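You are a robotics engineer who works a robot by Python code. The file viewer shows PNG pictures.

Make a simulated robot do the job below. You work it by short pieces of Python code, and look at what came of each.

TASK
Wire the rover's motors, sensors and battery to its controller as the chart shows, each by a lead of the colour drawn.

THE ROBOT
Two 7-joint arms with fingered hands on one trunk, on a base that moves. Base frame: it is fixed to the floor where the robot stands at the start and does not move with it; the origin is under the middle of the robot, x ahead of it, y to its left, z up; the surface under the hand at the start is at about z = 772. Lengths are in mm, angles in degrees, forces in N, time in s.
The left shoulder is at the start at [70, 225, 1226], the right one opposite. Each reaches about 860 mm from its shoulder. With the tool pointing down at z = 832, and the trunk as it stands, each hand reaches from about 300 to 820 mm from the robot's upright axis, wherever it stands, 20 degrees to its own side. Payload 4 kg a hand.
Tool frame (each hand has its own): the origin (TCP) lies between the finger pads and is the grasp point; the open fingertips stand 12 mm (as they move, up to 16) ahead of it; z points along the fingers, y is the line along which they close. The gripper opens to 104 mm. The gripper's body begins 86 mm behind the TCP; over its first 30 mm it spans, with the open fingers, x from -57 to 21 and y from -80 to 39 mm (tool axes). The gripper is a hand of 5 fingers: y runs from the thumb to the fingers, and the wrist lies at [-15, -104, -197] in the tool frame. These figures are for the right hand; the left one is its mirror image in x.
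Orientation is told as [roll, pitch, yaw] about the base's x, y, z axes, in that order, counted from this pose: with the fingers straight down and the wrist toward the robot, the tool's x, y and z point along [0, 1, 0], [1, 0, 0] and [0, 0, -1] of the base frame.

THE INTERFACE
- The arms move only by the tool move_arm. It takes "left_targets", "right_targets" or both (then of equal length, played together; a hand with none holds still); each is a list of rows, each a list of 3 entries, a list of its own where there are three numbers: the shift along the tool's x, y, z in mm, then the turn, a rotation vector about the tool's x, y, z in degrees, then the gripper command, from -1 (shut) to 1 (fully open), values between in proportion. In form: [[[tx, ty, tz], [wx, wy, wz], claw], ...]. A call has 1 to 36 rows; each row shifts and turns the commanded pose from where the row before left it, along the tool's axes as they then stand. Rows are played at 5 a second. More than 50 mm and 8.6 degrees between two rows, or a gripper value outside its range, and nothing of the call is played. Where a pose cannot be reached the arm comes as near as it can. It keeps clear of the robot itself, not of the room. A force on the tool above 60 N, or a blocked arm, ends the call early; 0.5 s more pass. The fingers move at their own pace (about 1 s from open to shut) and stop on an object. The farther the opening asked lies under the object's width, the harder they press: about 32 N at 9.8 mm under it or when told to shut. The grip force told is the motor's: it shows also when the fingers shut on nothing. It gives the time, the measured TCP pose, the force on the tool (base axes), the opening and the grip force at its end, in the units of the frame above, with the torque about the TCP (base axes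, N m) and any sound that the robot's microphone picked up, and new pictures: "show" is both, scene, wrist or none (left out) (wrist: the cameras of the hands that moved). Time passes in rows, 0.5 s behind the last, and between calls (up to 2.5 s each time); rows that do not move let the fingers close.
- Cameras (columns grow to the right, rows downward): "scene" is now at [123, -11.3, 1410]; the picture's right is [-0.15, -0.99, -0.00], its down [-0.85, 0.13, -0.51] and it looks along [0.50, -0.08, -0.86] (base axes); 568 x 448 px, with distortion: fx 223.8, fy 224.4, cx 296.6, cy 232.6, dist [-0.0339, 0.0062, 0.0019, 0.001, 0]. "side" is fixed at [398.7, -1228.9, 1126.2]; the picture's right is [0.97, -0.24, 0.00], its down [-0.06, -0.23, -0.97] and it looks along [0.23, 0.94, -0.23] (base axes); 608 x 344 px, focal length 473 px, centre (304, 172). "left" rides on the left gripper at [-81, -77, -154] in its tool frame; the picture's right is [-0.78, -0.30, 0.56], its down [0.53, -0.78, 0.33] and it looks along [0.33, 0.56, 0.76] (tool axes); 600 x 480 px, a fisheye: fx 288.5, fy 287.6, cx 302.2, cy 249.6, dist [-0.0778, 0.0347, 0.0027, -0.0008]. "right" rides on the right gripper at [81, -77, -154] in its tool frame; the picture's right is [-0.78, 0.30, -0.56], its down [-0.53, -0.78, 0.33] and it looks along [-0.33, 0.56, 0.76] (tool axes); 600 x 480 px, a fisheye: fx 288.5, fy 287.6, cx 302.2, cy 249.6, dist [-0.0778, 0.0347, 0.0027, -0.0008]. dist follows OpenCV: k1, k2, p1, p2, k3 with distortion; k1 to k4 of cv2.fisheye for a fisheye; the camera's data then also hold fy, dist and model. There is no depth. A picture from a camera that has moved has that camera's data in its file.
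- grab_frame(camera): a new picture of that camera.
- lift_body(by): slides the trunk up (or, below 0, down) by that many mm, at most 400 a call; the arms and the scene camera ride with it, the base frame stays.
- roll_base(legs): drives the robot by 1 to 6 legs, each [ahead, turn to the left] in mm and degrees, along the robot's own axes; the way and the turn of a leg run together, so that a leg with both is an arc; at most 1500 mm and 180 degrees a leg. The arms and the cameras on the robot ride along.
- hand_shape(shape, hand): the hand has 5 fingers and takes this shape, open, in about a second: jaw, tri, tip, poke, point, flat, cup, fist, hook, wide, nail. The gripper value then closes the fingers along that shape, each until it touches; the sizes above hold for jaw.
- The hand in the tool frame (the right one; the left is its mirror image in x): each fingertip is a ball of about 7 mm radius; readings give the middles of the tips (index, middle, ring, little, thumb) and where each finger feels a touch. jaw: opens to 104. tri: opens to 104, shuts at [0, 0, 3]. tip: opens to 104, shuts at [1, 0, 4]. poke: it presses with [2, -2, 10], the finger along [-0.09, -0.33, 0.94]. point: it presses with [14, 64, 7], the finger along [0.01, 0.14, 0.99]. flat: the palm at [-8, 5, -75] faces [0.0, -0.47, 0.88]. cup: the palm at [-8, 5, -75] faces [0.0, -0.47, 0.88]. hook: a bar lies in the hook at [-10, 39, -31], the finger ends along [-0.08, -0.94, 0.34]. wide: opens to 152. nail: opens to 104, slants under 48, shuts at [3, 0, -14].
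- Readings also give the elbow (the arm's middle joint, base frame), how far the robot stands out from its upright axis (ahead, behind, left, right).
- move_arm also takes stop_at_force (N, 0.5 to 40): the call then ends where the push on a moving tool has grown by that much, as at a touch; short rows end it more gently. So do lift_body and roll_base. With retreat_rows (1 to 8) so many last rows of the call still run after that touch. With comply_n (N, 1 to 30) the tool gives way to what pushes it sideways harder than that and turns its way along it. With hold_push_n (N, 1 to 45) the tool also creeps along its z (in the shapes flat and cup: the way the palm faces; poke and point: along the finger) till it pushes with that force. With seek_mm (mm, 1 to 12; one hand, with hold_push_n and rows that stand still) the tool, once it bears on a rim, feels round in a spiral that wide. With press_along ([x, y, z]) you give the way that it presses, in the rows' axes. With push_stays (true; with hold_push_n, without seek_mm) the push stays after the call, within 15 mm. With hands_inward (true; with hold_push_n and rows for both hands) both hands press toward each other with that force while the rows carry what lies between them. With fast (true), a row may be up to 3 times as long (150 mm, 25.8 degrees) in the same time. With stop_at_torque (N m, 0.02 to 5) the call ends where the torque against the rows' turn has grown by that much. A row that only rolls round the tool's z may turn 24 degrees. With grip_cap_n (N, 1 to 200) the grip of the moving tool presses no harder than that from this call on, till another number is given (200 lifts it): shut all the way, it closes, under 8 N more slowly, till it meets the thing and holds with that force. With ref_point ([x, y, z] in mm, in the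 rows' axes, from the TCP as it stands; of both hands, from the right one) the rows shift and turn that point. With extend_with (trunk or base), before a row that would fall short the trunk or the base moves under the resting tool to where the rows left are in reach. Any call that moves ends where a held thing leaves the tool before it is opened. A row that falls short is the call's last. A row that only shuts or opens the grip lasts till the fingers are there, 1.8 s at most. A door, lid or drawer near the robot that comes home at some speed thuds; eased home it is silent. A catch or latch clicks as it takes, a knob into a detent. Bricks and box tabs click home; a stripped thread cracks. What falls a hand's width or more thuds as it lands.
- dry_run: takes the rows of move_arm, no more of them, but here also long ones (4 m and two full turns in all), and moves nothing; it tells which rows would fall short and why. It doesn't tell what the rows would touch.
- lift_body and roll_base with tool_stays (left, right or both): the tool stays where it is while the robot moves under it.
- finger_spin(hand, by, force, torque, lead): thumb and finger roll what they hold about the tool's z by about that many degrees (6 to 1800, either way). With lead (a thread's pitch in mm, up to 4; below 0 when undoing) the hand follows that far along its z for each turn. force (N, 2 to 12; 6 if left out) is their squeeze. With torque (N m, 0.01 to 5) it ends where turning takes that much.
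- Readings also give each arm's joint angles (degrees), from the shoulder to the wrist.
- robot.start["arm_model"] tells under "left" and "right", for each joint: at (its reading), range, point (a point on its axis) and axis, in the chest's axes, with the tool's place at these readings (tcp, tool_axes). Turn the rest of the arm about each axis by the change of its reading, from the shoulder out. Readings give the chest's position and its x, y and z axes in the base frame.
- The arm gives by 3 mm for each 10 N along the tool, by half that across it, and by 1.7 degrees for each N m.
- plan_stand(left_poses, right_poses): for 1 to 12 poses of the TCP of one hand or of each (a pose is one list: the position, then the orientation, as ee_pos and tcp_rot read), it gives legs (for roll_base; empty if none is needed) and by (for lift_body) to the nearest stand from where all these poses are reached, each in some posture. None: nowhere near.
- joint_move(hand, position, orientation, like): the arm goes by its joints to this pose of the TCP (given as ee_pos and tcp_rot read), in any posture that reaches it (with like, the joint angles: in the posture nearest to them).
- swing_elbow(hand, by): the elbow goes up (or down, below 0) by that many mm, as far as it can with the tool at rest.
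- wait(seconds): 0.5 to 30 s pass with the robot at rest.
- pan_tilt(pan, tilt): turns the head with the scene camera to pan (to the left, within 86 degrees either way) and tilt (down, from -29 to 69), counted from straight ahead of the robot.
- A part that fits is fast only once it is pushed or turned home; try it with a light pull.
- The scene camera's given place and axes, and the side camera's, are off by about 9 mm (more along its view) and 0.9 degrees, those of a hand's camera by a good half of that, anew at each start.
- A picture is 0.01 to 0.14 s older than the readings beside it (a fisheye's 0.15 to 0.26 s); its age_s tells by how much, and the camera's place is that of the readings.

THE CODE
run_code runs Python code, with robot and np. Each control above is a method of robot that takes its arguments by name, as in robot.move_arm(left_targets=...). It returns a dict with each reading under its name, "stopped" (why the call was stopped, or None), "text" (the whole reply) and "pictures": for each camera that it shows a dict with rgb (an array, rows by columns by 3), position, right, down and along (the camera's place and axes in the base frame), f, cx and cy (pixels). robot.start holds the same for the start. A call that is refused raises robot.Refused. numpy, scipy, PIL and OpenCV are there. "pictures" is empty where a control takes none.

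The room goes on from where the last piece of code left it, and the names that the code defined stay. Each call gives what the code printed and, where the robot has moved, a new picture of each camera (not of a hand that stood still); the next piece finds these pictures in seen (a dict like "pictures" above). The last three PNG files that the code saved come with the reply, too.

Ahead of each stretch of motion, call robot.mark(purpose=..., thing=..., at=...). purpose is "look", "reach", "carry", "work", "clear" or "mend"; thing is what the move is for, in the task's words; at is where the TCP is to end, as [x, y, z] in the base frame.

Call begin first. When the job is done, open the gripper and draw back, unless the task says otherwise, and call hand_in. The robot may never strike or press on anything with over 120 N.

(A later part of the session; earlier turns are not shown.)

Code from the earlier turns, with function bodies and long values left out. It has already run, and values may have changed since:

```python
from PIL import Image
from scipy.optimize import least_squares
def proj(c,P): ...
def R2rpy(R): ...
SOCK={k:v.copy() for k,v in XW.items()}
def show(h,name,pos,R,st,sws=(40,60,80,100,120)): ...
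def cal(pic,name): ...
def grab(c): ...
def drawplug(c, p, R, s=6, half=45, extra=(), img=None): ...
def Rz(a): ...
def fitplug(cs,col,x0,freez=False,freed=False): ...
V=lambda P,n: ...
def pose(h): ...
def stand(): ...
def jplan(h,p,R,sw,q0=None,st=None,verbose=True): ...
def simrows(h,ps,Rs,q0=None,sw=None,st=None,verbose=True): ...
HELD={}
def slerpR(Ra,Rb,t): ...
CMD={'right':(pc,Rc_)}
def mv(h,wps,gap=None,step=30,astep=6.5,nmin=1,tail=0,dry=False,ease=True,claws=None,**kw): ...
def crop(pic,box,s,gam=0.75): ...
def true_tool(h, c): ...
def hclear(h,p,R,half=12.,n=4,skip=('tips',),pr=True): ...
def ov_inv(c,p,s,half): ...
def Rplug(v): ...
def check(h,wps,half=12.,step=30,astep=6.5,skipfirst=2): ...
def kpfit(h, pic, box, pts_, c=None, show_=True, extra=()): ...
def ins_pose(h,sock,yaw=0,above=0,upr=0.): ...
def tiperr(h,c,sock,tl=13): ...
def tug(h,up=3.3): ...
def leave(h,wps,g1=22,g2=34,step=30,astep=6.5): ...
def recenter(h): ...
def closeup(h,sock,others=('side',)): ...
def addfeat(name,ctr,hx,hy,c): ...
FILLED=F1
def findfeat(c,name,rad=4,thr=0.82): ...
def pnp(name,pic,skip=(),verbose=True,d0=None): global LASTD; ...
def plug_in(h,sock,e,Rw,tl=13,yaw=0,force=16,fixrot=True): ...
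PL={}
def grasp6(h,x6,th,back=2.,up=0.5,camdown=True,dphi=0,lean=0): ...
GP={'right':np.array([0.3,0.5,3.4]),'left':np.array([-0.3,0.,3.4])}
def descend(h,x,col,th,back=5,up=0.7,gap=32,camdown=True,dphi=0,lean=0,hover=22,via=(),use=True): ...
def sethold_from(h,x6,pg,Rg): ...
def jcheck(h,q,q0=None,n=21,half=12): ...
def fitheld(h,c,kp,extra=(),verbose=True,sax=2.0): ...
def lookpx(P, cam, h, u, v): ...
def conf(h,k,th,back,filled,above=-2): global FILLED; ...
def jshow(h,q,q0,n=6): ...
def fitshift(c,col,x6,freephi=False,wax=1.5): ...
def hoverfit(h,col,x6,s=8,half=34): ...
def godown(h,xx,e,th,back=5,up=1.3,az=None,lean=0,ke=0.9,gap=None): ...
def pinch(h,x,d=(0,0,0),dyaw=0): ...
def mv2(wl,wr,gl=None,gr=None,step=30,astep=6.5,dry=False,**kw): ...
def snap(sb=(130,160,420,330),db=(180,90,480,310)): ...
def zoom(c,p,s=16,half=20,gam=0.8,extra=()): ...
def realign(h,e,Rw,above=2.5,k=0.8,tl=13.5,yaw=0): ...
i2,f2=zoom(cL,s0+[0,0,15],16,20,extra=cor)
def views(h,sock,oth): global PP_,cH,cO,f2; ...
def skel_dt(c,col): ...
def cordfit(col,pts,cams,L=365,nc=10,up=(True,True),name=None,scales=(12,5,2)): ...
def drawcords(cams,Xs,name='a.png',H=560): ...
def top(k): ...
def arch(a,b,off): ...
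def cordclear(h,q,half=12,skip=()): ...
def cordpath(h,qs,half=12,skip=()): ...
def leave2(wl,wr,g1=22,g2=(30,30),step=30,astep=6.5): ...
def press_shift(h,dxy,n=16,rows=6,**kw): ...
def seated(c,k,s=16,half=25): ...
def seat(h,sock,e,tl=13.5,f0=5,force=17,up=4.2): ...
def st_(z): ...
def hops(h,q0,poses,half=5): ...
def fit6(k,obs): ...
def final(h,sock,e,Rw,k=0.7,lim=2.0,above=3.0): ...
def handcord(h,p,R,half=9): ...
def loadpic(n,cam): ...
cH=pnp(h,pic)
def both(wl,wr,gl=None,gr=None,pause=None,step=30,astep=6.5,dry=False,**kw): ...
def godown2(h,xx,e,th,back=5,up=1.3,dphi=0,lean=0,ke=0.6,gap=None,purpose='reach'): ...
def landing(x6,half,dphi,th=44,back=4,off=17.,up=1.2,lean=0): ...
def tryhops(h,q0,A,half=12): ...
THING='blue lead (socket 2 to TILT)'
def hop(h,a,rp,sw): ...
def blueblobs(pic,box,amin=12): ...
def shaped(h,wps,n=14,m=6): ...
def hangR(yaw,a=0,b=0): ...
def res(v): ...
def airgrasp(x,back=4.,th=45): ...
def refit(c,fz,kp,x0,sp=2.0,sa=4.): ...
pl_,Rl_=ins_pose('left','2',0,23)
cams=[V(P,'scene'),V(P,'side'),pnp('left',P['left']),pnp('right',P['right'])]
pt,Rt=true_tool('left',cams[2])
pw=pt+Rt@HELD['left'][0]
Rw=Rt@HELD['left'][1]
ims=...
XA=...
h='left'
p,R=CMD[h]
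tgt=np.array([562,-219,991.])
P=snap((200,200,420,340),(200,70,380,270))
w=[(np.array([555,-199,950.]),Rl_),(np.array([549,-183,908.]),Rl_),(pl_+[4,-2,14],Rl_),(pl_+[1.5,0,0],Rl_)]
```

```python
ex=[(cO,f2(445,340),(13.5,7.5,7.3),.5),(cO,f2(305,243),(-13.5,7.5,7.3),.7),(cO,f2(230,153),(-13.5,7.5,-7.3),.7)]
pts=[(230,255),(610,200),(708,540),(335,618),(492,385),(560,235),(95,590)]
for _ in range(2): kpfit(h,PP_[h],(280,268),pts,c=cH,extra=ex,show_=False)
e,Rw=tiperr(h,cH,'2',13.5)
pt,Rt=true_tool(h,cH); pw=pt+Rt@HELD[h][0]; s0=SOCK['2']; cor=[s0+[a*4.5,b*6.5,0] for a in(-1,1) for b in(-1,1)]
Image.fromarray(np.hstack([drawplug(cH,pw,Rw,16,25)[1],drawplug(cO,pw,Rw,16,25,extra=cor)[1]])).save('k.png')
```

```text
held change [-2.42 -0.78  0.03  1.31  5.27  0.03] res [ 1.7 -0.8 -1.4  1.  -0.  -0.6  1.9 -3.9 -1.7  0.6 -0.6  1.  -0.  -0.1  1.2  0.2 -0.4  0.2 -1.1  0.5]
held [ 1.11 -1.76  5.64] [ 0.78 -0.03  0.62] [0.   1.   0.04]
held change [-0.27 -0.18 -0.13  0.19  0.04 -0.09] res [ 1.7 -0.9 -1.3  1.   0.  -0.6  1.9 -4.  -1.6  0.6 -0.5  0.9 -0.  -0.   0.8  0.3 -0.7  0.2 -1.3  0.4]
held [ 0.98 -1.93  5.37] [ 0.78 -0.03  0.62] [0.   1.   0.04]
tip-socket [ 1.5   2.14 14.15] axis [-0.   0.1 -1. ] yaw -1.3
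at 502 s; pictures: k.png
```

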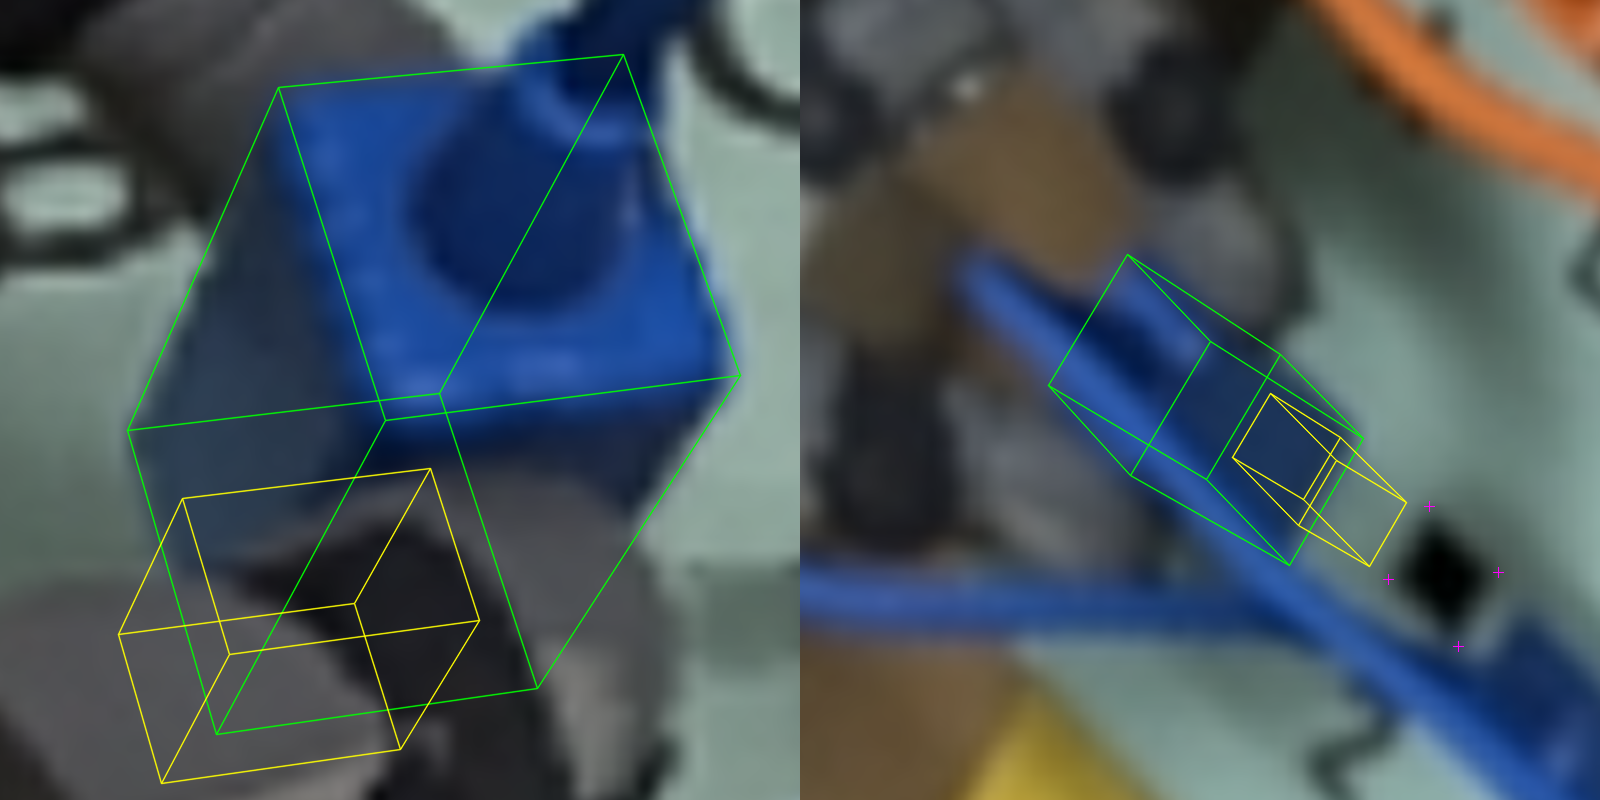

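```python
pf,Rf=ins_pose(h,'2',0,0); print(pf,R2rpy(Rf)); w_=hclear(h,pf,Rf,12,n=6); print(handcord(h,pf,Rf,12))
o=simrows(h,[pf+[0,0,15],pf],[Rf,Rf])
if w_[1]>4: ok=final(h,'2',e,Rw,k=0.75,above=3); print(ok)
```

```text
[ 538.09 -164.53  830.48] [-51.66  -1.59   1.88]
little/ctrl 5, ring/ctrl 10, thumb/ctrl 12, middle/Aplug 15, index/ctrl 16, palm/STEERplug 19
L2 -12(flange,37)
n 2 ok True end [-13.  45. -44.  99.  37.   3.  51.] sw 62 clear min [49. 96.] end [53. 99.] maxstep 3.0 min|j6| 0.0
t 503.0 stop: None | pos [ 537.7 -164.9  844.8] rpy [-50.3  -1.8   1.7] F [0.2, -0.7, -0.4] gap 10.9 12.3
   q [-16.1, 44.6, -38.7, 103.3, 34.7, -1.8, 50.6] sw 59 clear 46/99 chest z 1355.3
    left_touch : [[-1.1, 8.2, 4.4], None, None, None, [0.2, -7.9, 3.4]]
    left joints allow a turn about the tool's z of : [290.0, -170.0]
   tips moved [[0.0, 0.0, 0.0], [0.0, 0.0, 0.0]]
pnp left 6 [] [-0.05 -0.18 -0.34 -0.21  0.12  0.2 ] res med 0.07 max 0.55
tip-socket [-1.07  0.41  0.8 ] axis [ 0.    0.02 -1.  ] yaw -0.4
t 505.0 stop: stopped in row 8 (left hand): the force on the tool changed by as much as was asked; the commanded pose now lies on the row's line, as far along as the tool got | pos [ 537.9 -164.8  835.5] rpy [-50.2  -1.8   1.7] F [0.9, 0.2, 0.9] gap 11.4 11.2
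   q [-14.8, 44.3, -40.3, 101.2, 34.9, -0.4, 50.5] sw 60 clear 49/100 chest z 1355.3
    left_touch : [[-0.2, 7.3, 3.5], None, None, None, [-1.1, -7.8, 2.0]]
    left joints allow a turn about the tool's z of : [290.0, -170.0]
    stopped in row 8 (left hand) : the force on the tool changed by as much as was asked; the commanded pose now lies on the row's line, as far along as the tool got
   tip in 8.5 of 13.5
t 506.5 stop: None | pos [ 537.6 -165.4  828.7] rpy [-50.7  -2.3   1.8] F [-5.0, 4.5, 16.5] gap 10.1 32.3
   q [-13.4, 44.0, -42.3, 98.9, 35.1, 1.8, 50.8] sw 61 clear 52/102 chest z 1354.8
    left_mean force : [-1.28, 1.89, 10.36]
    left_touch : [[-0.5, 8.1, 2.8], None, None, None, [-1.5, -7.8, 1.7]]
    right_mean force : [-0.01, 0.05, 0.28]
    left joints allow a turn about the tool's z of : [290.0, -170.0]
    heard : snap
   sank 6.8 cmd [ 536.04 -165.3   822.07]
   total 16.1 of 14.3
t 507.2 stop: None | pos [ 538.  -165.4  829.7] rpy [-50.1  -1.6   1.6] F [-1.1, 1.2, -3.2] gap 9.6 32.5
   q [-14.4, 44.0, -40.9, 100.3, 34.9, 0.0, 50.4] sw 60 clear 50/102 chest z 1354.4
    left_touch : [[-0.6, 9.3, 3.3], None, None, None, [0.0, -7.1, 2.2]]
    left joints allow a turn about the tool's z of : [290.0, -170.0]
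True
at 507 s; pictures: scene, left, side
```

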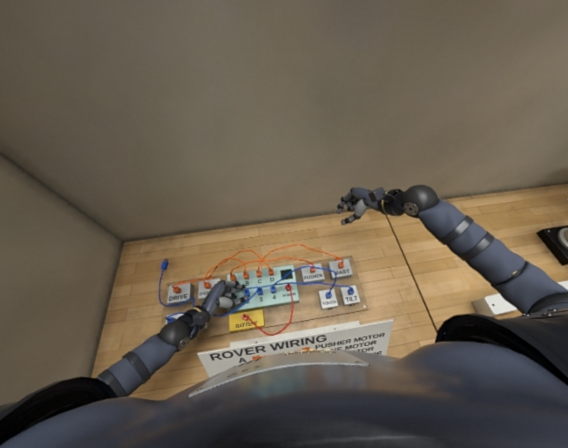

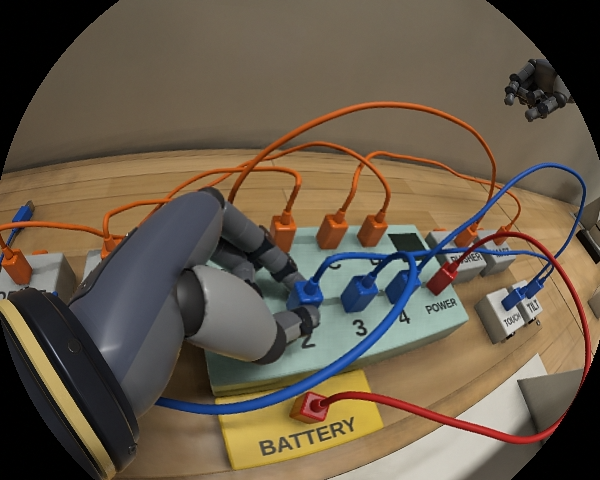

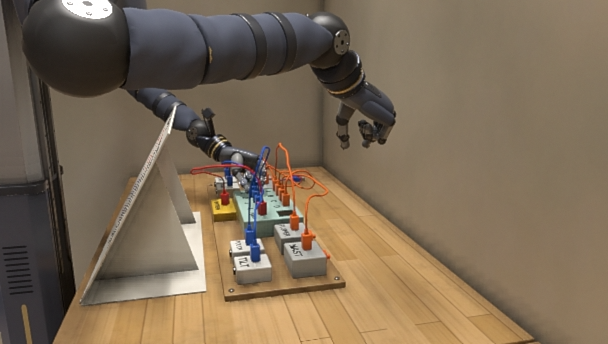

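```python
print(FILLED)
P={k:grab(k) for k in ['scene','side','left','right']}
cams=[V(P,'scene'),V(P,'side'),pnp('left',P['left']),pnp('right',P['right'])]
x4,_,ft=fitplug([cams[0],cams[2],cams[3]],'blue',PL['L1f']); print(x4,ft)
Image.fromarray(np.hstack([drawplug(c_,x4[:3],Rz(x4[3]),9,25)[1] for c_ in cams])).save('a.png')
x1=np.r_[x4[:3],0,0,x4[3]]
for dphi in (0,6,12):
    pg,Rg=grasp6('left',x1,44,4,1.2,True,dphi); print(dphi,pg.round(),R2rpy(Rg).round(),end=' '); hclear('left',pg,Rg,22); show('left','   ',pg,Rg,stand(),(0,10,20,30,40)); print('   ',handcord('left',pg,Rg,22))
```

```text
{'3', 'C', 'POW', '2', 'RANGE', 'EDGE', 'BAT', 'MAST', 'STEER', 'D', 'B', 'PUSH', 'A', '4', 'TILT', 'DRIVE', 'TOUCH'}
pnp left 8 [] [-0.19 -1.22 -0.8  -0.18  0.19 -0.02] res med 0.15 max 0.70
pnp right 12 ['1'] [-1.26 -0.06  1.93  0.06  0.11  0.06] res med 0.08 max 0.26
[710.71 140.2  768.6   -6.  ] 0.20987037
0 [705. 141. 772.] [ 44.   0. -96.] thumb/table 7, index/table 9, wrist/wallL 22, middle/table 30
l     0:140/21 10:151/21 20:163/21 30:174/21 40:184/21 [  15.   34.   -4.   38.  102.  -66. -169.]
    
6 [705. 141. 772.] [ 44.   0. -90.] thumb/table 7, index/table 9, palm/DRIVEbox 28, middle/table 30
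l     0:131/34 10:147/34 20:161/34 30:175/34 40:186/34 [  10.   33.   -1.   45.  102.  -60. -163.]
    L1 11(thumb,58)
12 [705. 140. 772.] [ 44.   0. -84.] thumb/table 7, index/table 9, palm/DRIVEbox 26, middle/table 30
l     0:125/48 10:143/48 20:159/48 30:175/48 40:188/48 [   6.   32.    0.   51.  101.  -54. -158.]
    L1 8(thumb,58)
at 507 s; pictures: a.png
```

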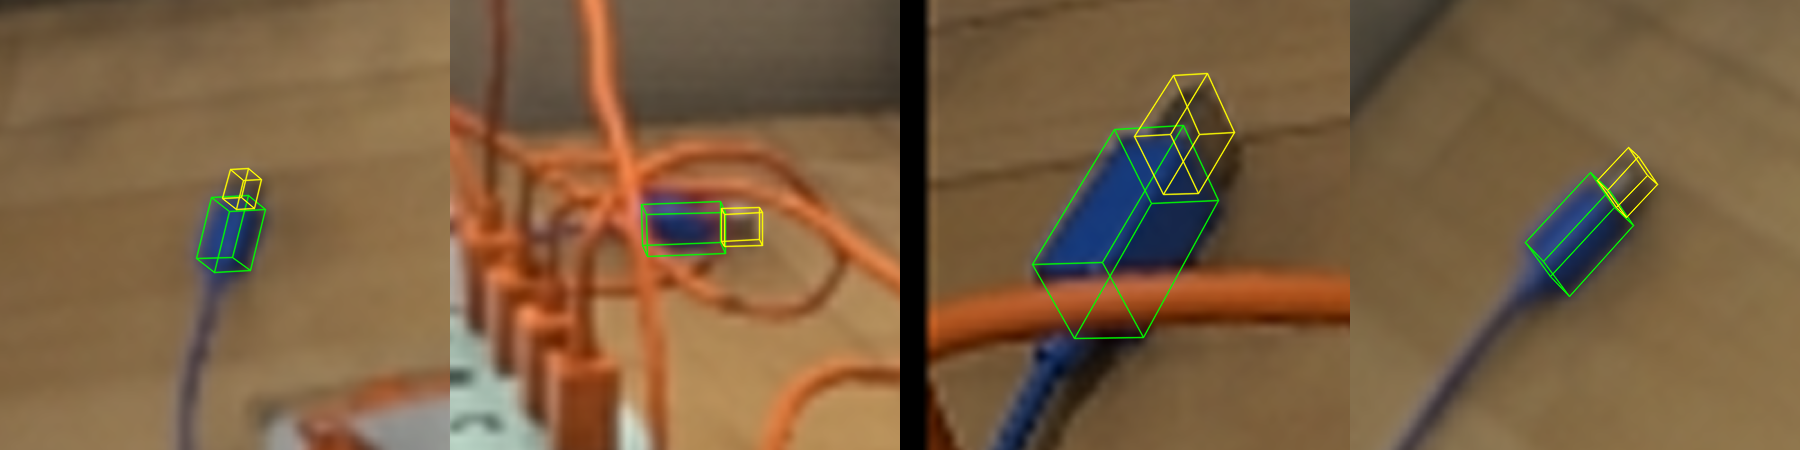

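```python
print([ (j['range']) for j in robot.start['arm_model']['left']['joints']] if 'joints' in robot.start['arm_model']['left'] else robot.start['arm_model']['left'].keys())
h='left'; p,R=CMD[h]; pg,Rg=grasp6(h,x1,44,4,1.2,True,3); ph=pg+[0,0,22]
wx=[(p+[3,24,20],R),(p+[6,55,60],R),(p+[10,80,112],slerpR(R,Rg,.04))]
o=check(h,wx,half=18); qx=np.array(o[-1][0])
for s in jplan(h,ph,Rg,25,q0=qx,verbose=False): print(s.round())
for A in [[((585,30,965),.3,32),((655,120,900),.7,20),(ph+[-6,0,25],1,20)],[((600,60,960),.42,28),(ph+[-12,0,55],.93,20)]]:
    print(); tryhops(h,qx,[(a,R2rpy(slerpR(R,Rg,s_)),sw) for a,s_,sw in A],half=20)
```

```text
dict_keys(['at', 'range', 'point', 'axis', 'slides', 'tcp', 'tool_axes'])
n 6 ok True end [-24.  67. -27. 119.  41.  -0.  56.] sw 75 clear min [50. 21.] end [112.  21.] maxstep 5.0 min|j6| 0.0
every row is in reach
hand min (('little', 'STEERrelief'), np.float64(36.81123878449604)) row 2 of 6
other arm 424
[  9.  37.  -5.  50. -76.  61.  19.]
[   9.   37.   -5.   50.  104.  -61. -161.]

[-29.  42.  17. 108.  99. -51. -42.] clear [112.  21.] tcp [[546, -85, 945], [578, -54, 933], [594, -26, 928], [597, -3, 931], [593, 14, 943], [585, 30, 965]]
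hand min ('tips', 'STEERrelief') 69 at 0.4 other arm 425
  cords: L2 30(thumb@0), B 60(tips@3), D 61(tips@3), L1 69(tips@4)
[  -8.   38.   14.   82.   97.  -66. -103.] clear [183.  31.] tcp [[585, 30, 965], [599, 52, 948], [613, 73, 933], [627, 91, 920], [641, 107, 909], [655, 120, 900]]
hand min ('wrist', 'wallL') 31 at 1.0 other arm 422
  cords: B 73(tips@5), L2 90(tips@0), L1 100(tips@10), D 122(tips@1)
[   4.   36.    3.   59.   97.  -64. -154.] clear [177.  27.] tcp [[655, 120, 900], [665, 126, 882], [674, 131, 865], [683, 135, 849], [691, 138, 834], [699, 141, 820]]
hand min ('wrist', 'wallL') 27 at 0.7 other arm 419
  cords: L1 36(tips@10), B 68(palm@10), L2 136(palm@10), D 156(palm@10)

[-24.  41.  19. 103.  99. -57. -59.] clear [112.  21.] tcp [[546, -85, 945], [585, -44, 928], [604, -7, 921], [609, 22, 924], [606, 43, 937], [600, 60, 960]]
hand min ('tips', 'STEERrelief') 64 at 0.3 other arm 425
  cords: L2 30(thumb@0), B 57(tips@3), D 59(tips@3), L1 67(tips@3)
[   1.   37.    6.   66.   97.  -65. -140.] clear [186.  24.] tcp [[600, 60, 960], [619, 83, 932], [638, 103, 907], [657, 120, 885], [675, 132, 865], [693, 141, 849]]
hand min ('wrist', 'wallL') 24 at 1.0 other arm 420
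  cords: L1 58(tips@10), B 77(tips@3), L2 110(tips@0), D 136(tips@1)
at 507 s; pictures: scene, side
```

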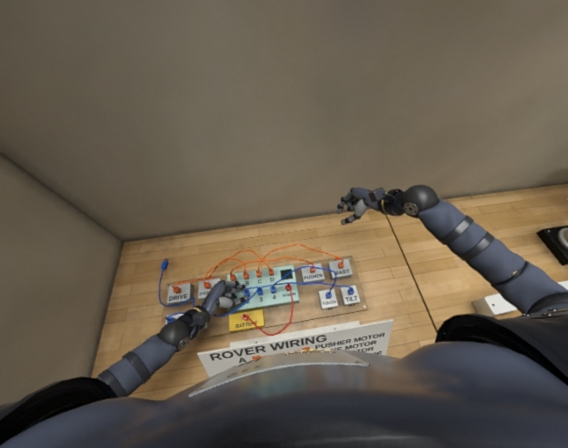

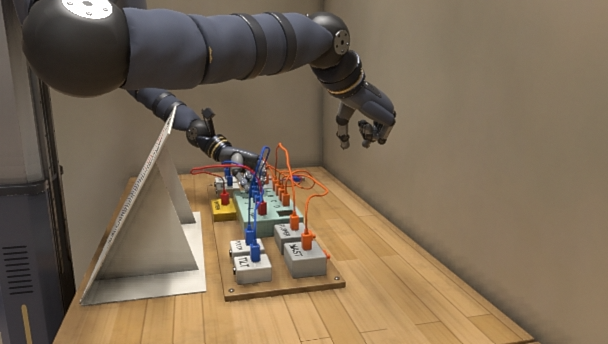

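```python
print(robot.start['arm_model']['left']['range'])
wx=[(p+[3,22,19],R),(p+[5,40,42],R)]
o=check(h,wx,half=18); qx=np.array(o[-1][0])
A=[((552,-75,950),.06,45),((600,55,965),.42,26),(ph+[-12,-4,55],.93,22)]
qq=tryhops(h,qx,[(a,R2rpy(slerpR(R,Rg,s_)),sw) for a,s_,sw in A],half=20)
```

```text
[[-66.0, 170.0], [-23.0, 147.0], [-147.0, 147.0], [2.0, 144.0], [-164.0, 164.0], [-115.0, 115.0], [-172.0, 172.0]]
n 3 ok True end [-16.  54. -38. 108.  38.   0.  54.] sw 67 clear min [50. 61.] end [62. 61.] maxstep 5.0 min|j6| 0.0
every row is in reach
hand min (('index', 'Arelief'), np.float64(33.31179278560852)) row 2 of 3
other arm 424
[-34.  44.  -0. 118.  85. -28.  -3.] clear [62. 61.] tcp [[541, -125, 875], [554, -115, 884], [560, -104, 895], [561, -94, 909], [558, -84, 928], [552, -75, 950]]
hand min ('tips', 'Arelief') 27 at 0.1 other arm 427
  cords: L2 -7(palm@0), A 19(tips@2), L1 27(palm@0), B 28(ring@2)
[-24.  40.  20. 104.  97. -58. -57.] clear [121.  79.] tcp [[552, -75, 950], [565, -48, 946], [576, -21, 946], [585, 5, 950], [593, 31, 956], [600, 55, 965]]
hand min ('wrist', 'wallL') 79 at 1.0 other arm 423
  cords: L2 38(thumb@0), L1 74(tips@3), B 78(tips@2), D 78(tips@2)
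[   1.   38.    5.   67.   98.  -64. -140.] clear [189.  28.] tcp [[600, 55, 965], [619, 76, 936], [639, 95, 910], [657, 111, 887], [675, 125, 866], [693, 137, 849]]
hand min ('wrist', 'wallL') 28 at 1.0 other arm 421
  cords: L1 58(tips@10), B 76(tips@3), L2 111(tips@0), D 134(tips@2)
at 507 s; pictures: scene, side
```

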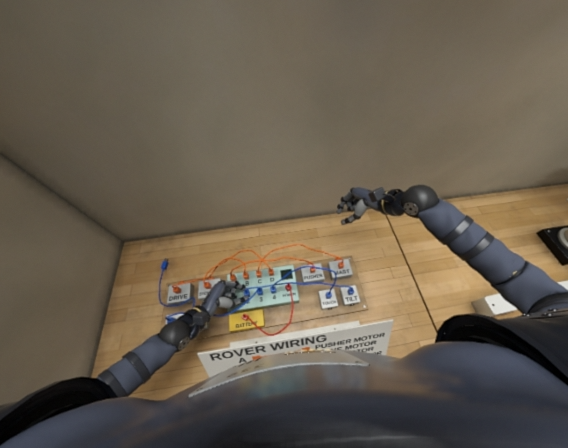

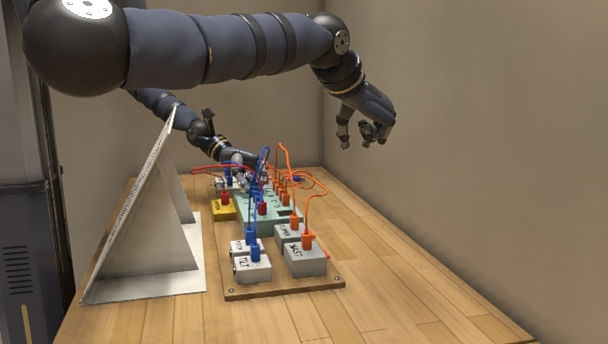

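```python
Rins=R.copy(); Rs_=[slerpR(R,Rg,s_) for a,s_,sw in A]
robot.mark(purpose='clear',thing=THING,at=[552.,-75.,950.])
r=leave(h,wx,g1=22,g2=28)
if not r['stopped']: r=hop(h,A[0][0],Rs_[0],45)
P=snap((120,200,380,350),(190,70,350,270))
```

```text
t 509.1 stop: None | pos [ 543.  -124.9  873.8] rpy [-50.2  -1.7   1.6] F [0.3, -0.3, -0.4] gap 28.3 0.1
   q [-16.7, 53.8, -37.5, 107.7, 38.4, 0.1, 53.8] sw 66 clear 63/62 chest z 1354.7
    left joints allow a turn about the tool's z of : [300.0, -160.0]
t 510.8 stop: None | pos [552.4 -75.4 949.9] rpy [-45.8  -6.   -3.1] F [-0.8, 0.8, -1.0] gap 28.3 0.2
   q [-34.2, 44.4, -0.3, 118.1, 85.0, -27.6, -2.7] sw 45 clear 120/90 chest z 1355.1
at 511 s; pictures: scene, left, side, a.png, b.png, c.png
```

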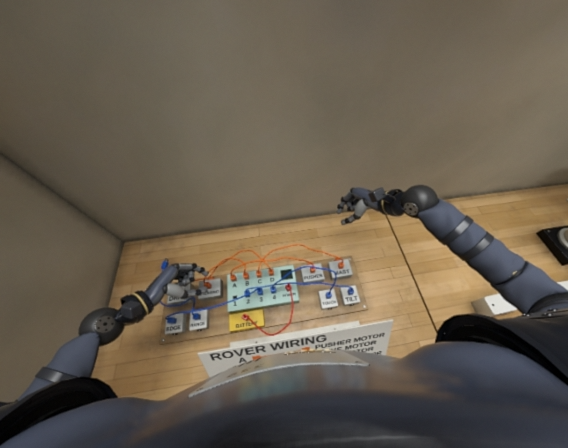

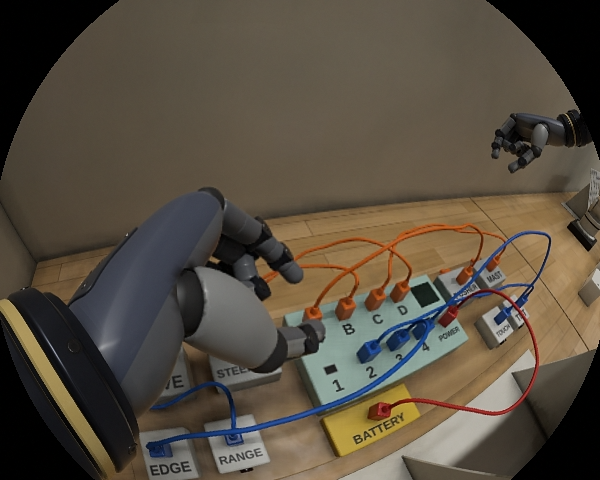

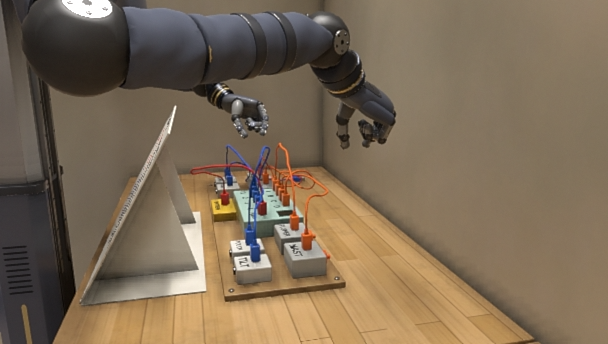

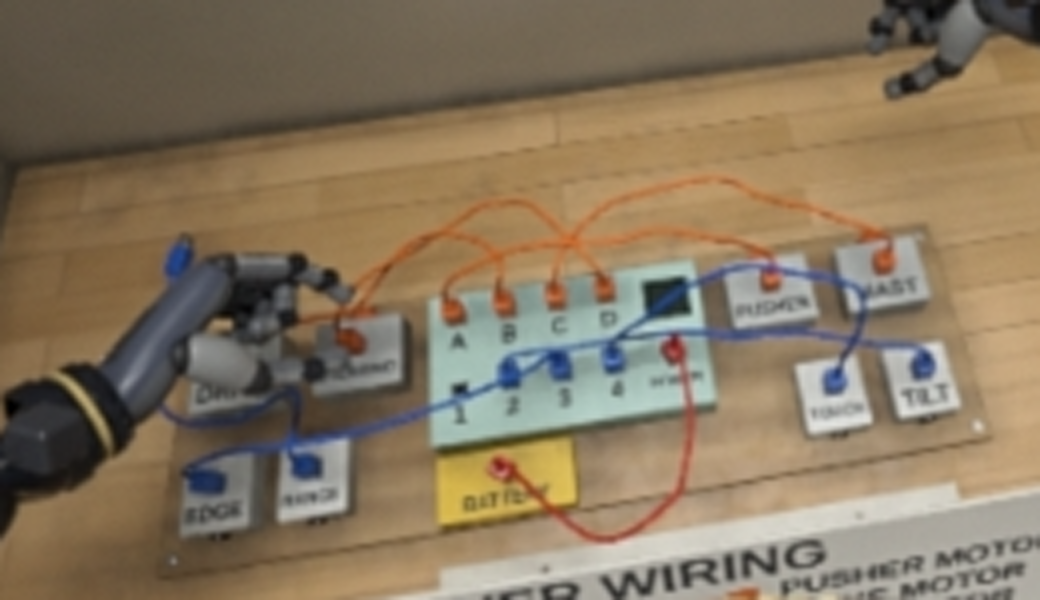

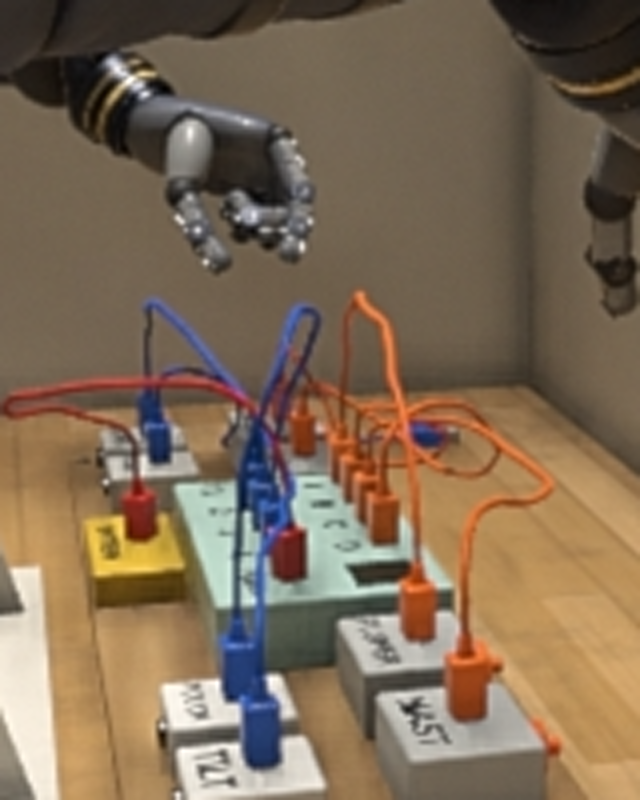

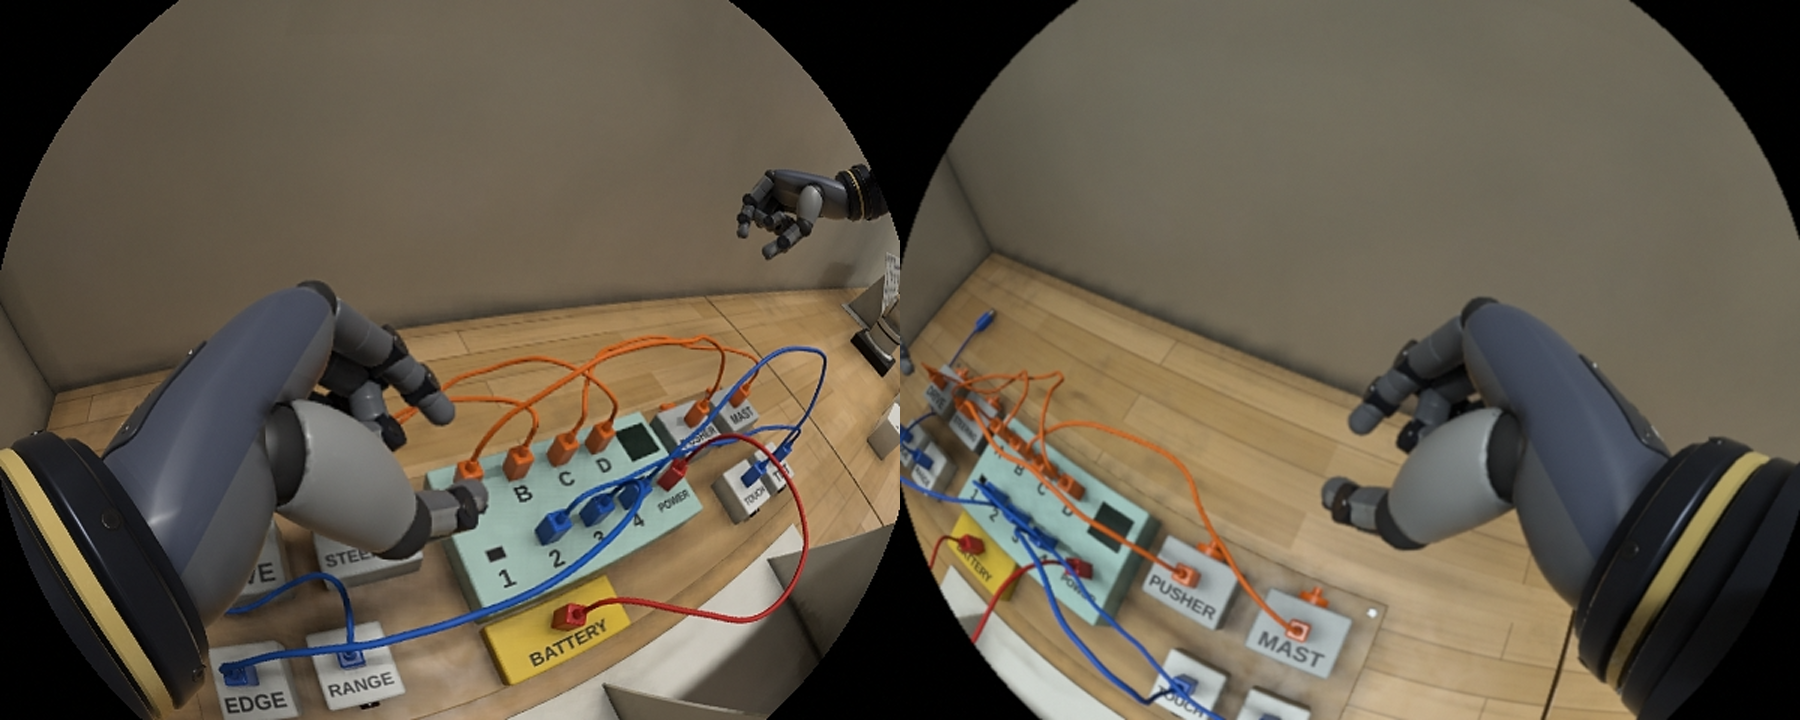

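```python
THING='blue lead (RANGE to socket 1)'
robot.mark(purpose='reach',thing=THING,at=[float(x) for x in pg])
r=hop(h,A[1][0],Rs_[1],26)
if not r['stopped']: r=hop(h,A[2][0],Rs_[2],22)
if not r['stopped']:
    o=check(h,[(ph,Rg)],half=22)
    if min(x[3][1] for x in o)>15:
        r=mv(h,[(ph,Rg)],gap=31,grip_cap_n=12)
        grab(h); xx,e,c=hoverfit(h,'blue',x1); print(xx)
```

```text
t 512.5 stop: None | pos [600.8  54.7 963.8] rpy [-11.5 -21.7 -37.1] F [0.9, -0.4, 0.4] gap 28.3 0.0
   q [-24.0, 39.6, 19.6, 104.6, 96.9, -57.9, -56.6] sw 26 clear 198/80 chest z 1355.9
t 514.8 stop: None | pos [692.4 136.5 849.3] rpy [ 38.9  -5.2 -87.9] F [-0.1, -0.1, -0.1] gap 28.3 0.1
   q [0.7, 37.2, 5.8, 66.6, 96.6, -64.4, -139.7] sw 20 clear 187/29 chest z 1356.5
n 3 ok True end [   9.   33.    3.   49.   96.  -65. -161.] sw 16 clear min [163.  27.] end [163.  27.] maxstep 10.0 min|j6| 65.0
every row is in reach
hand min (('wrist', 'wallL'), np.float64(27.819593186721846)) row 2 of 3
other arm 416
t 515.9 stop: None | pos [703.1 141.6 793. ] rpy [ 44.   -0.  -93.3] F [-0.3, -0.1, -0.3] gap 31.0 0.0
   q [8.8, 32.8, 3.9, 49.0, 95.7, -65.3, -160.9] sw 15 clear 162/27 chest z 1356.5
    left joints allow a turn about the tool's z of : [250.0, -170.0]
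seen shift [ -1.19  -1.43  -1.09 -16.93] fit 0.15 servo err [-1.46  0.84 -1.41]
[709.52 138.77 767.51   0.     0.   -22.93]
at 516 s; pictures: scene, left, side, a.png
```

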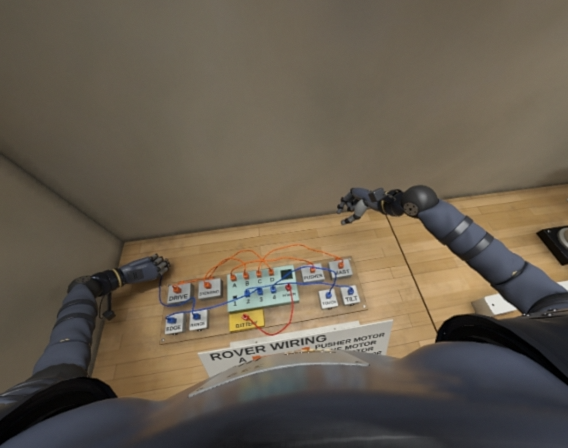

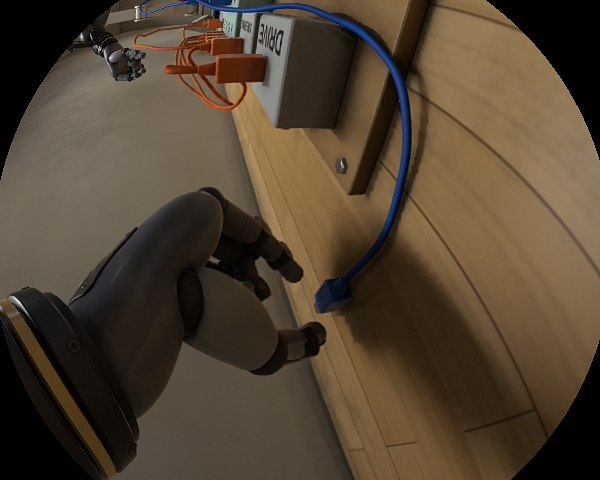

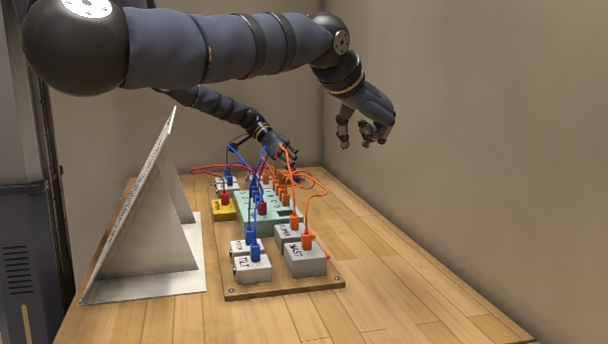

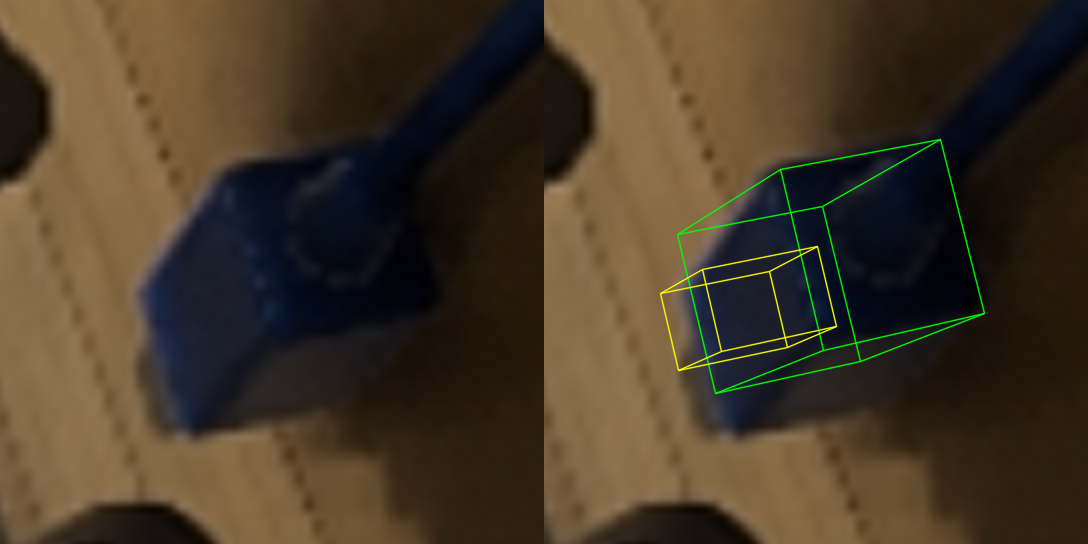

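```python
fz=ov_inv(c,xx[:3],8,34)
def lyfit(c,fz,kp,xp,sp=(1.5,3,2.)):
    def res(v):
        R_=Rplug(v[3:]); return np.r_[np.concatenate([(proj(c,v[:3]+R_@np.array(X_))[0]-fz(*u))/.7 for u,X_ in kp]),(v[:3]-xp[:3])/np.array(sp),v[3]/2,v[4]/2]
    so=least_squares(res,xp,loss='soft_l1'); print(so.x,so.fun.round(1)); return so.x
kp=[((226,163),(-13.5,-7.5,7.3)),((272,340),(-13.5,7.5,7.3)),((444,305),(-13.5,7.5,-7.3)),((395,130),(-13.5,-7.5,-7.3)),((136,292),(13.5,-7.5,7.3)),((183,444),(13.5,7.5,7.3)),((340,232),(-13.5,0,0)),((385,170),(-23.8,0,0))]
xx=lyfit(c,fz,kp,x1)
Image.fromarray(np.hstack(drawplug(c,xx[:3],Rplug(xx[3:]),8,34))).save('a.png')
for dphi in (0,2,4):
    pg,Rg=grasp6(h,xx,44,4,1.2,True,dphi); print(dphi,pg.round(1),R2rpy(Rg).round(),end=' '); hclear(h,pg,Rg,22); o=simrows(h,[pg],[Rg])
```

```text
[708.99 141.49 768.34   1.22  -1.12 -10.14] [ 0.3 -0.   1.7 -1.3  0.1 -0.7 -1.2  1.3  0.3 -0.2  0.  -0.1 -0.6  0.1 -0.5  1.4 -1.1  0.4 -0.1  0.6 -0.6]
0 [702.9 142.6 772.1] [  44.    0. -100.] thumb/table 6, index/table 8, wrist/wallL 12, middle/table 29
n 1 ok False end [  20.   32.    3.   30.   93.  -73. -171.] sw 10 clear min [159.  12.] end [159.  12.] maxstep 0 min|j6| 73.0
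2 [702.9 142.5 772.1] [ 44.  -0. -98.] thumb/table 6, index/table 8, wrist/wallL 16, middle/table 29
n 1 ok False end [  17.   32.    3.   33.   94.  -71. -171.] sw 12 clear min [158.  15.] end [158.  15.] maxstep 0 min|j6| 71.0
4 [702.9 142.4 772.1] [ 44.   0. -96.] thumb/table 6, index/table 8, wrist/wallL 20, middle/table 29
n 1 ok True end [  15.   32.    2.   36.   96.  -69. -170.] sw 13 clear min [157.  19.] end [157.  19.] maxstep 0 min|j6| 69.0
at 516 s; pictures: a.png
```

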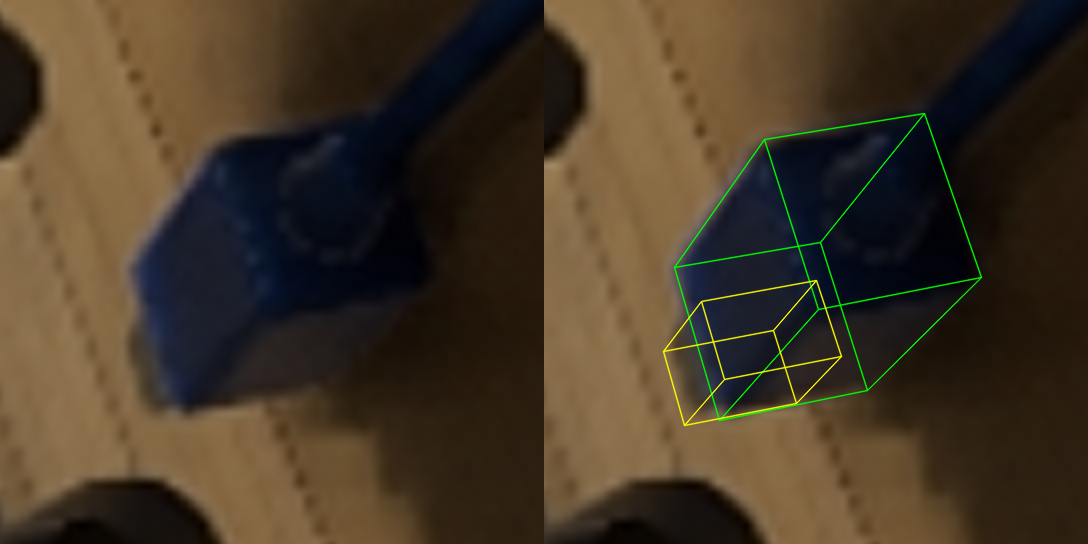

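```python
xx[3:5]=0; pg,Rg=grasp6(h,xx,44,4,1.2,True,6)
robot.mark(purpose='reach',thing=THING,at=[float(x) for x in pg])
r=mv(h,[(pg-e*.6,Rg)],step=5,stop_at_force=4)
grab(h); c=cal(grab(h),h); print('to go',pg-pose(h)[0]); im,fz=zoom(c,xx[:3],14,32,0.55)
Image.fromarray(np.hstack([im,drawplug(c,xx[:3],Rplug(xx[3:]),14,32)[1]])).save('a.png')
```

```text
t 517.5 stop: None | pos [703.9 141.6 771.2] rpy [ 43.9  -0.  -94.3] F [0.6, -0.1, -0.4] gap 31.0 0.0
   q [13.0, 31.6, 3.3, 40.0, 95.6, -66.8, -167.2] sw 13 clear 156/24 chest z 1356.5
    left joints allow a turn about the tool's z of : [260.0, -170.0]
to go [-0.94  0.79  1.02]
at 518 s; pictures: scene, left, side, a.png
```

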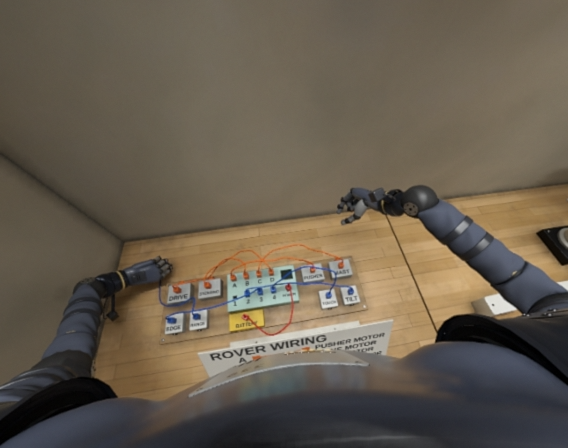

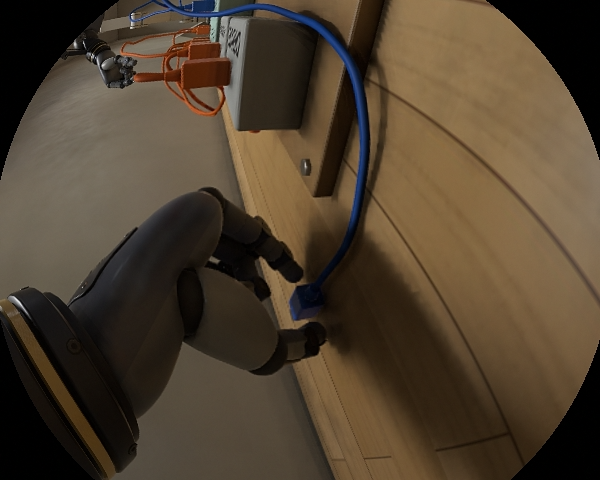

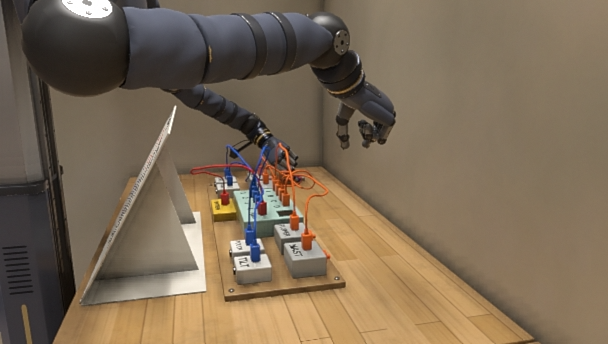

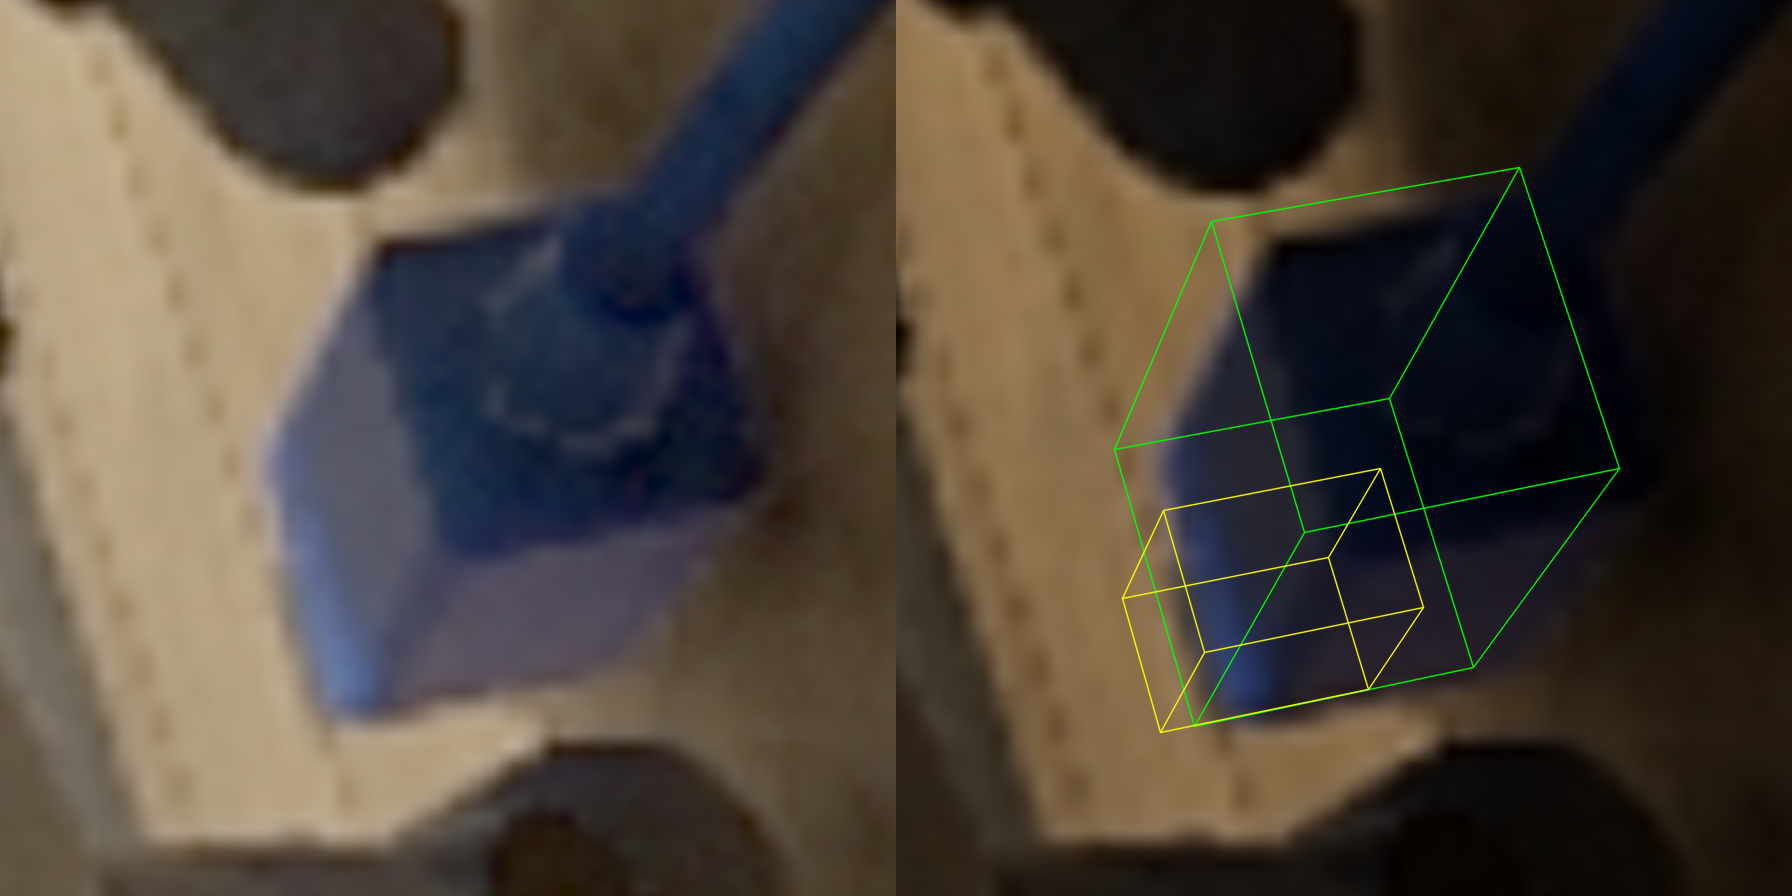

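```python
kp=[((368,240),(-13.5,-7.5,7.3)),((452,562),(-13.5,7.5,7.3)),((778,495),(-13.5,7.5,-7.3)),((262,462),(13.5,-7.5,7.3)),((338,732),(13.5,7.5,7.3)),((610,678),(13.5,7.5,-7.3)),((582,370),(-13.5,0,0)),((635,262),(-23.8,0,0))]
x6=lyfit(c,fz,kp,xx,sp=(1.,3,3)); x6[3:5]=0
pgg,Rgg=grasp6(h,x6,44,4,1.2,True,6); p,R=pose(h); d=(pgg+Rgg@GP[h])-(p+R@GP[h]); print(d)
if np.linalg.norm(d)<4: r=pinch(h,x6,d*[0.7,0.7,0.7])
grab(h); pic=grab(h); Image.fromarray(crop(pic,(280,268,330,318),16,0.6)).save('a.png')
```

```text
[708.91 142.86 766.51   0.44  -0.44 -11.3 ] [ 0.2  0.   0.9 -0.7 -0.3 -0.2 -0.3 -0.5 -0.1  0.5  0.6  0.2 -1.  -0.3 -0.1  1.3 -0.1  0.5 -0.6  0.2 -0.2]
[-1.    2.25 -0.81]
t 519.2 stop: None | pos [704.6 143.7 771.2] rpy [ 43.9  -0.  -94.4] F [-0.4, 1.1, 1.1] gap 12.7 12.4
   q [13.4, 31.6, 3.3, 39.1, 95.7, -67.0, -167.8] sw 13 clear 156/23 chest z 1356.5
    left_touch : [[-1.6, 7.4, 4.5], None, None, None, [-1.2, -9.1, 1.8]]
    left joints allow a turn about the tool's z of : [30.0, -170.0]
   tips [-1.4, 11.1, 3.6] [0.4, -14.0, 1.6]
[-0.1  -1.45  6.44] [0.72 0.06 0.69]
at 519 s; pictures: scene, left, side, a.png
```

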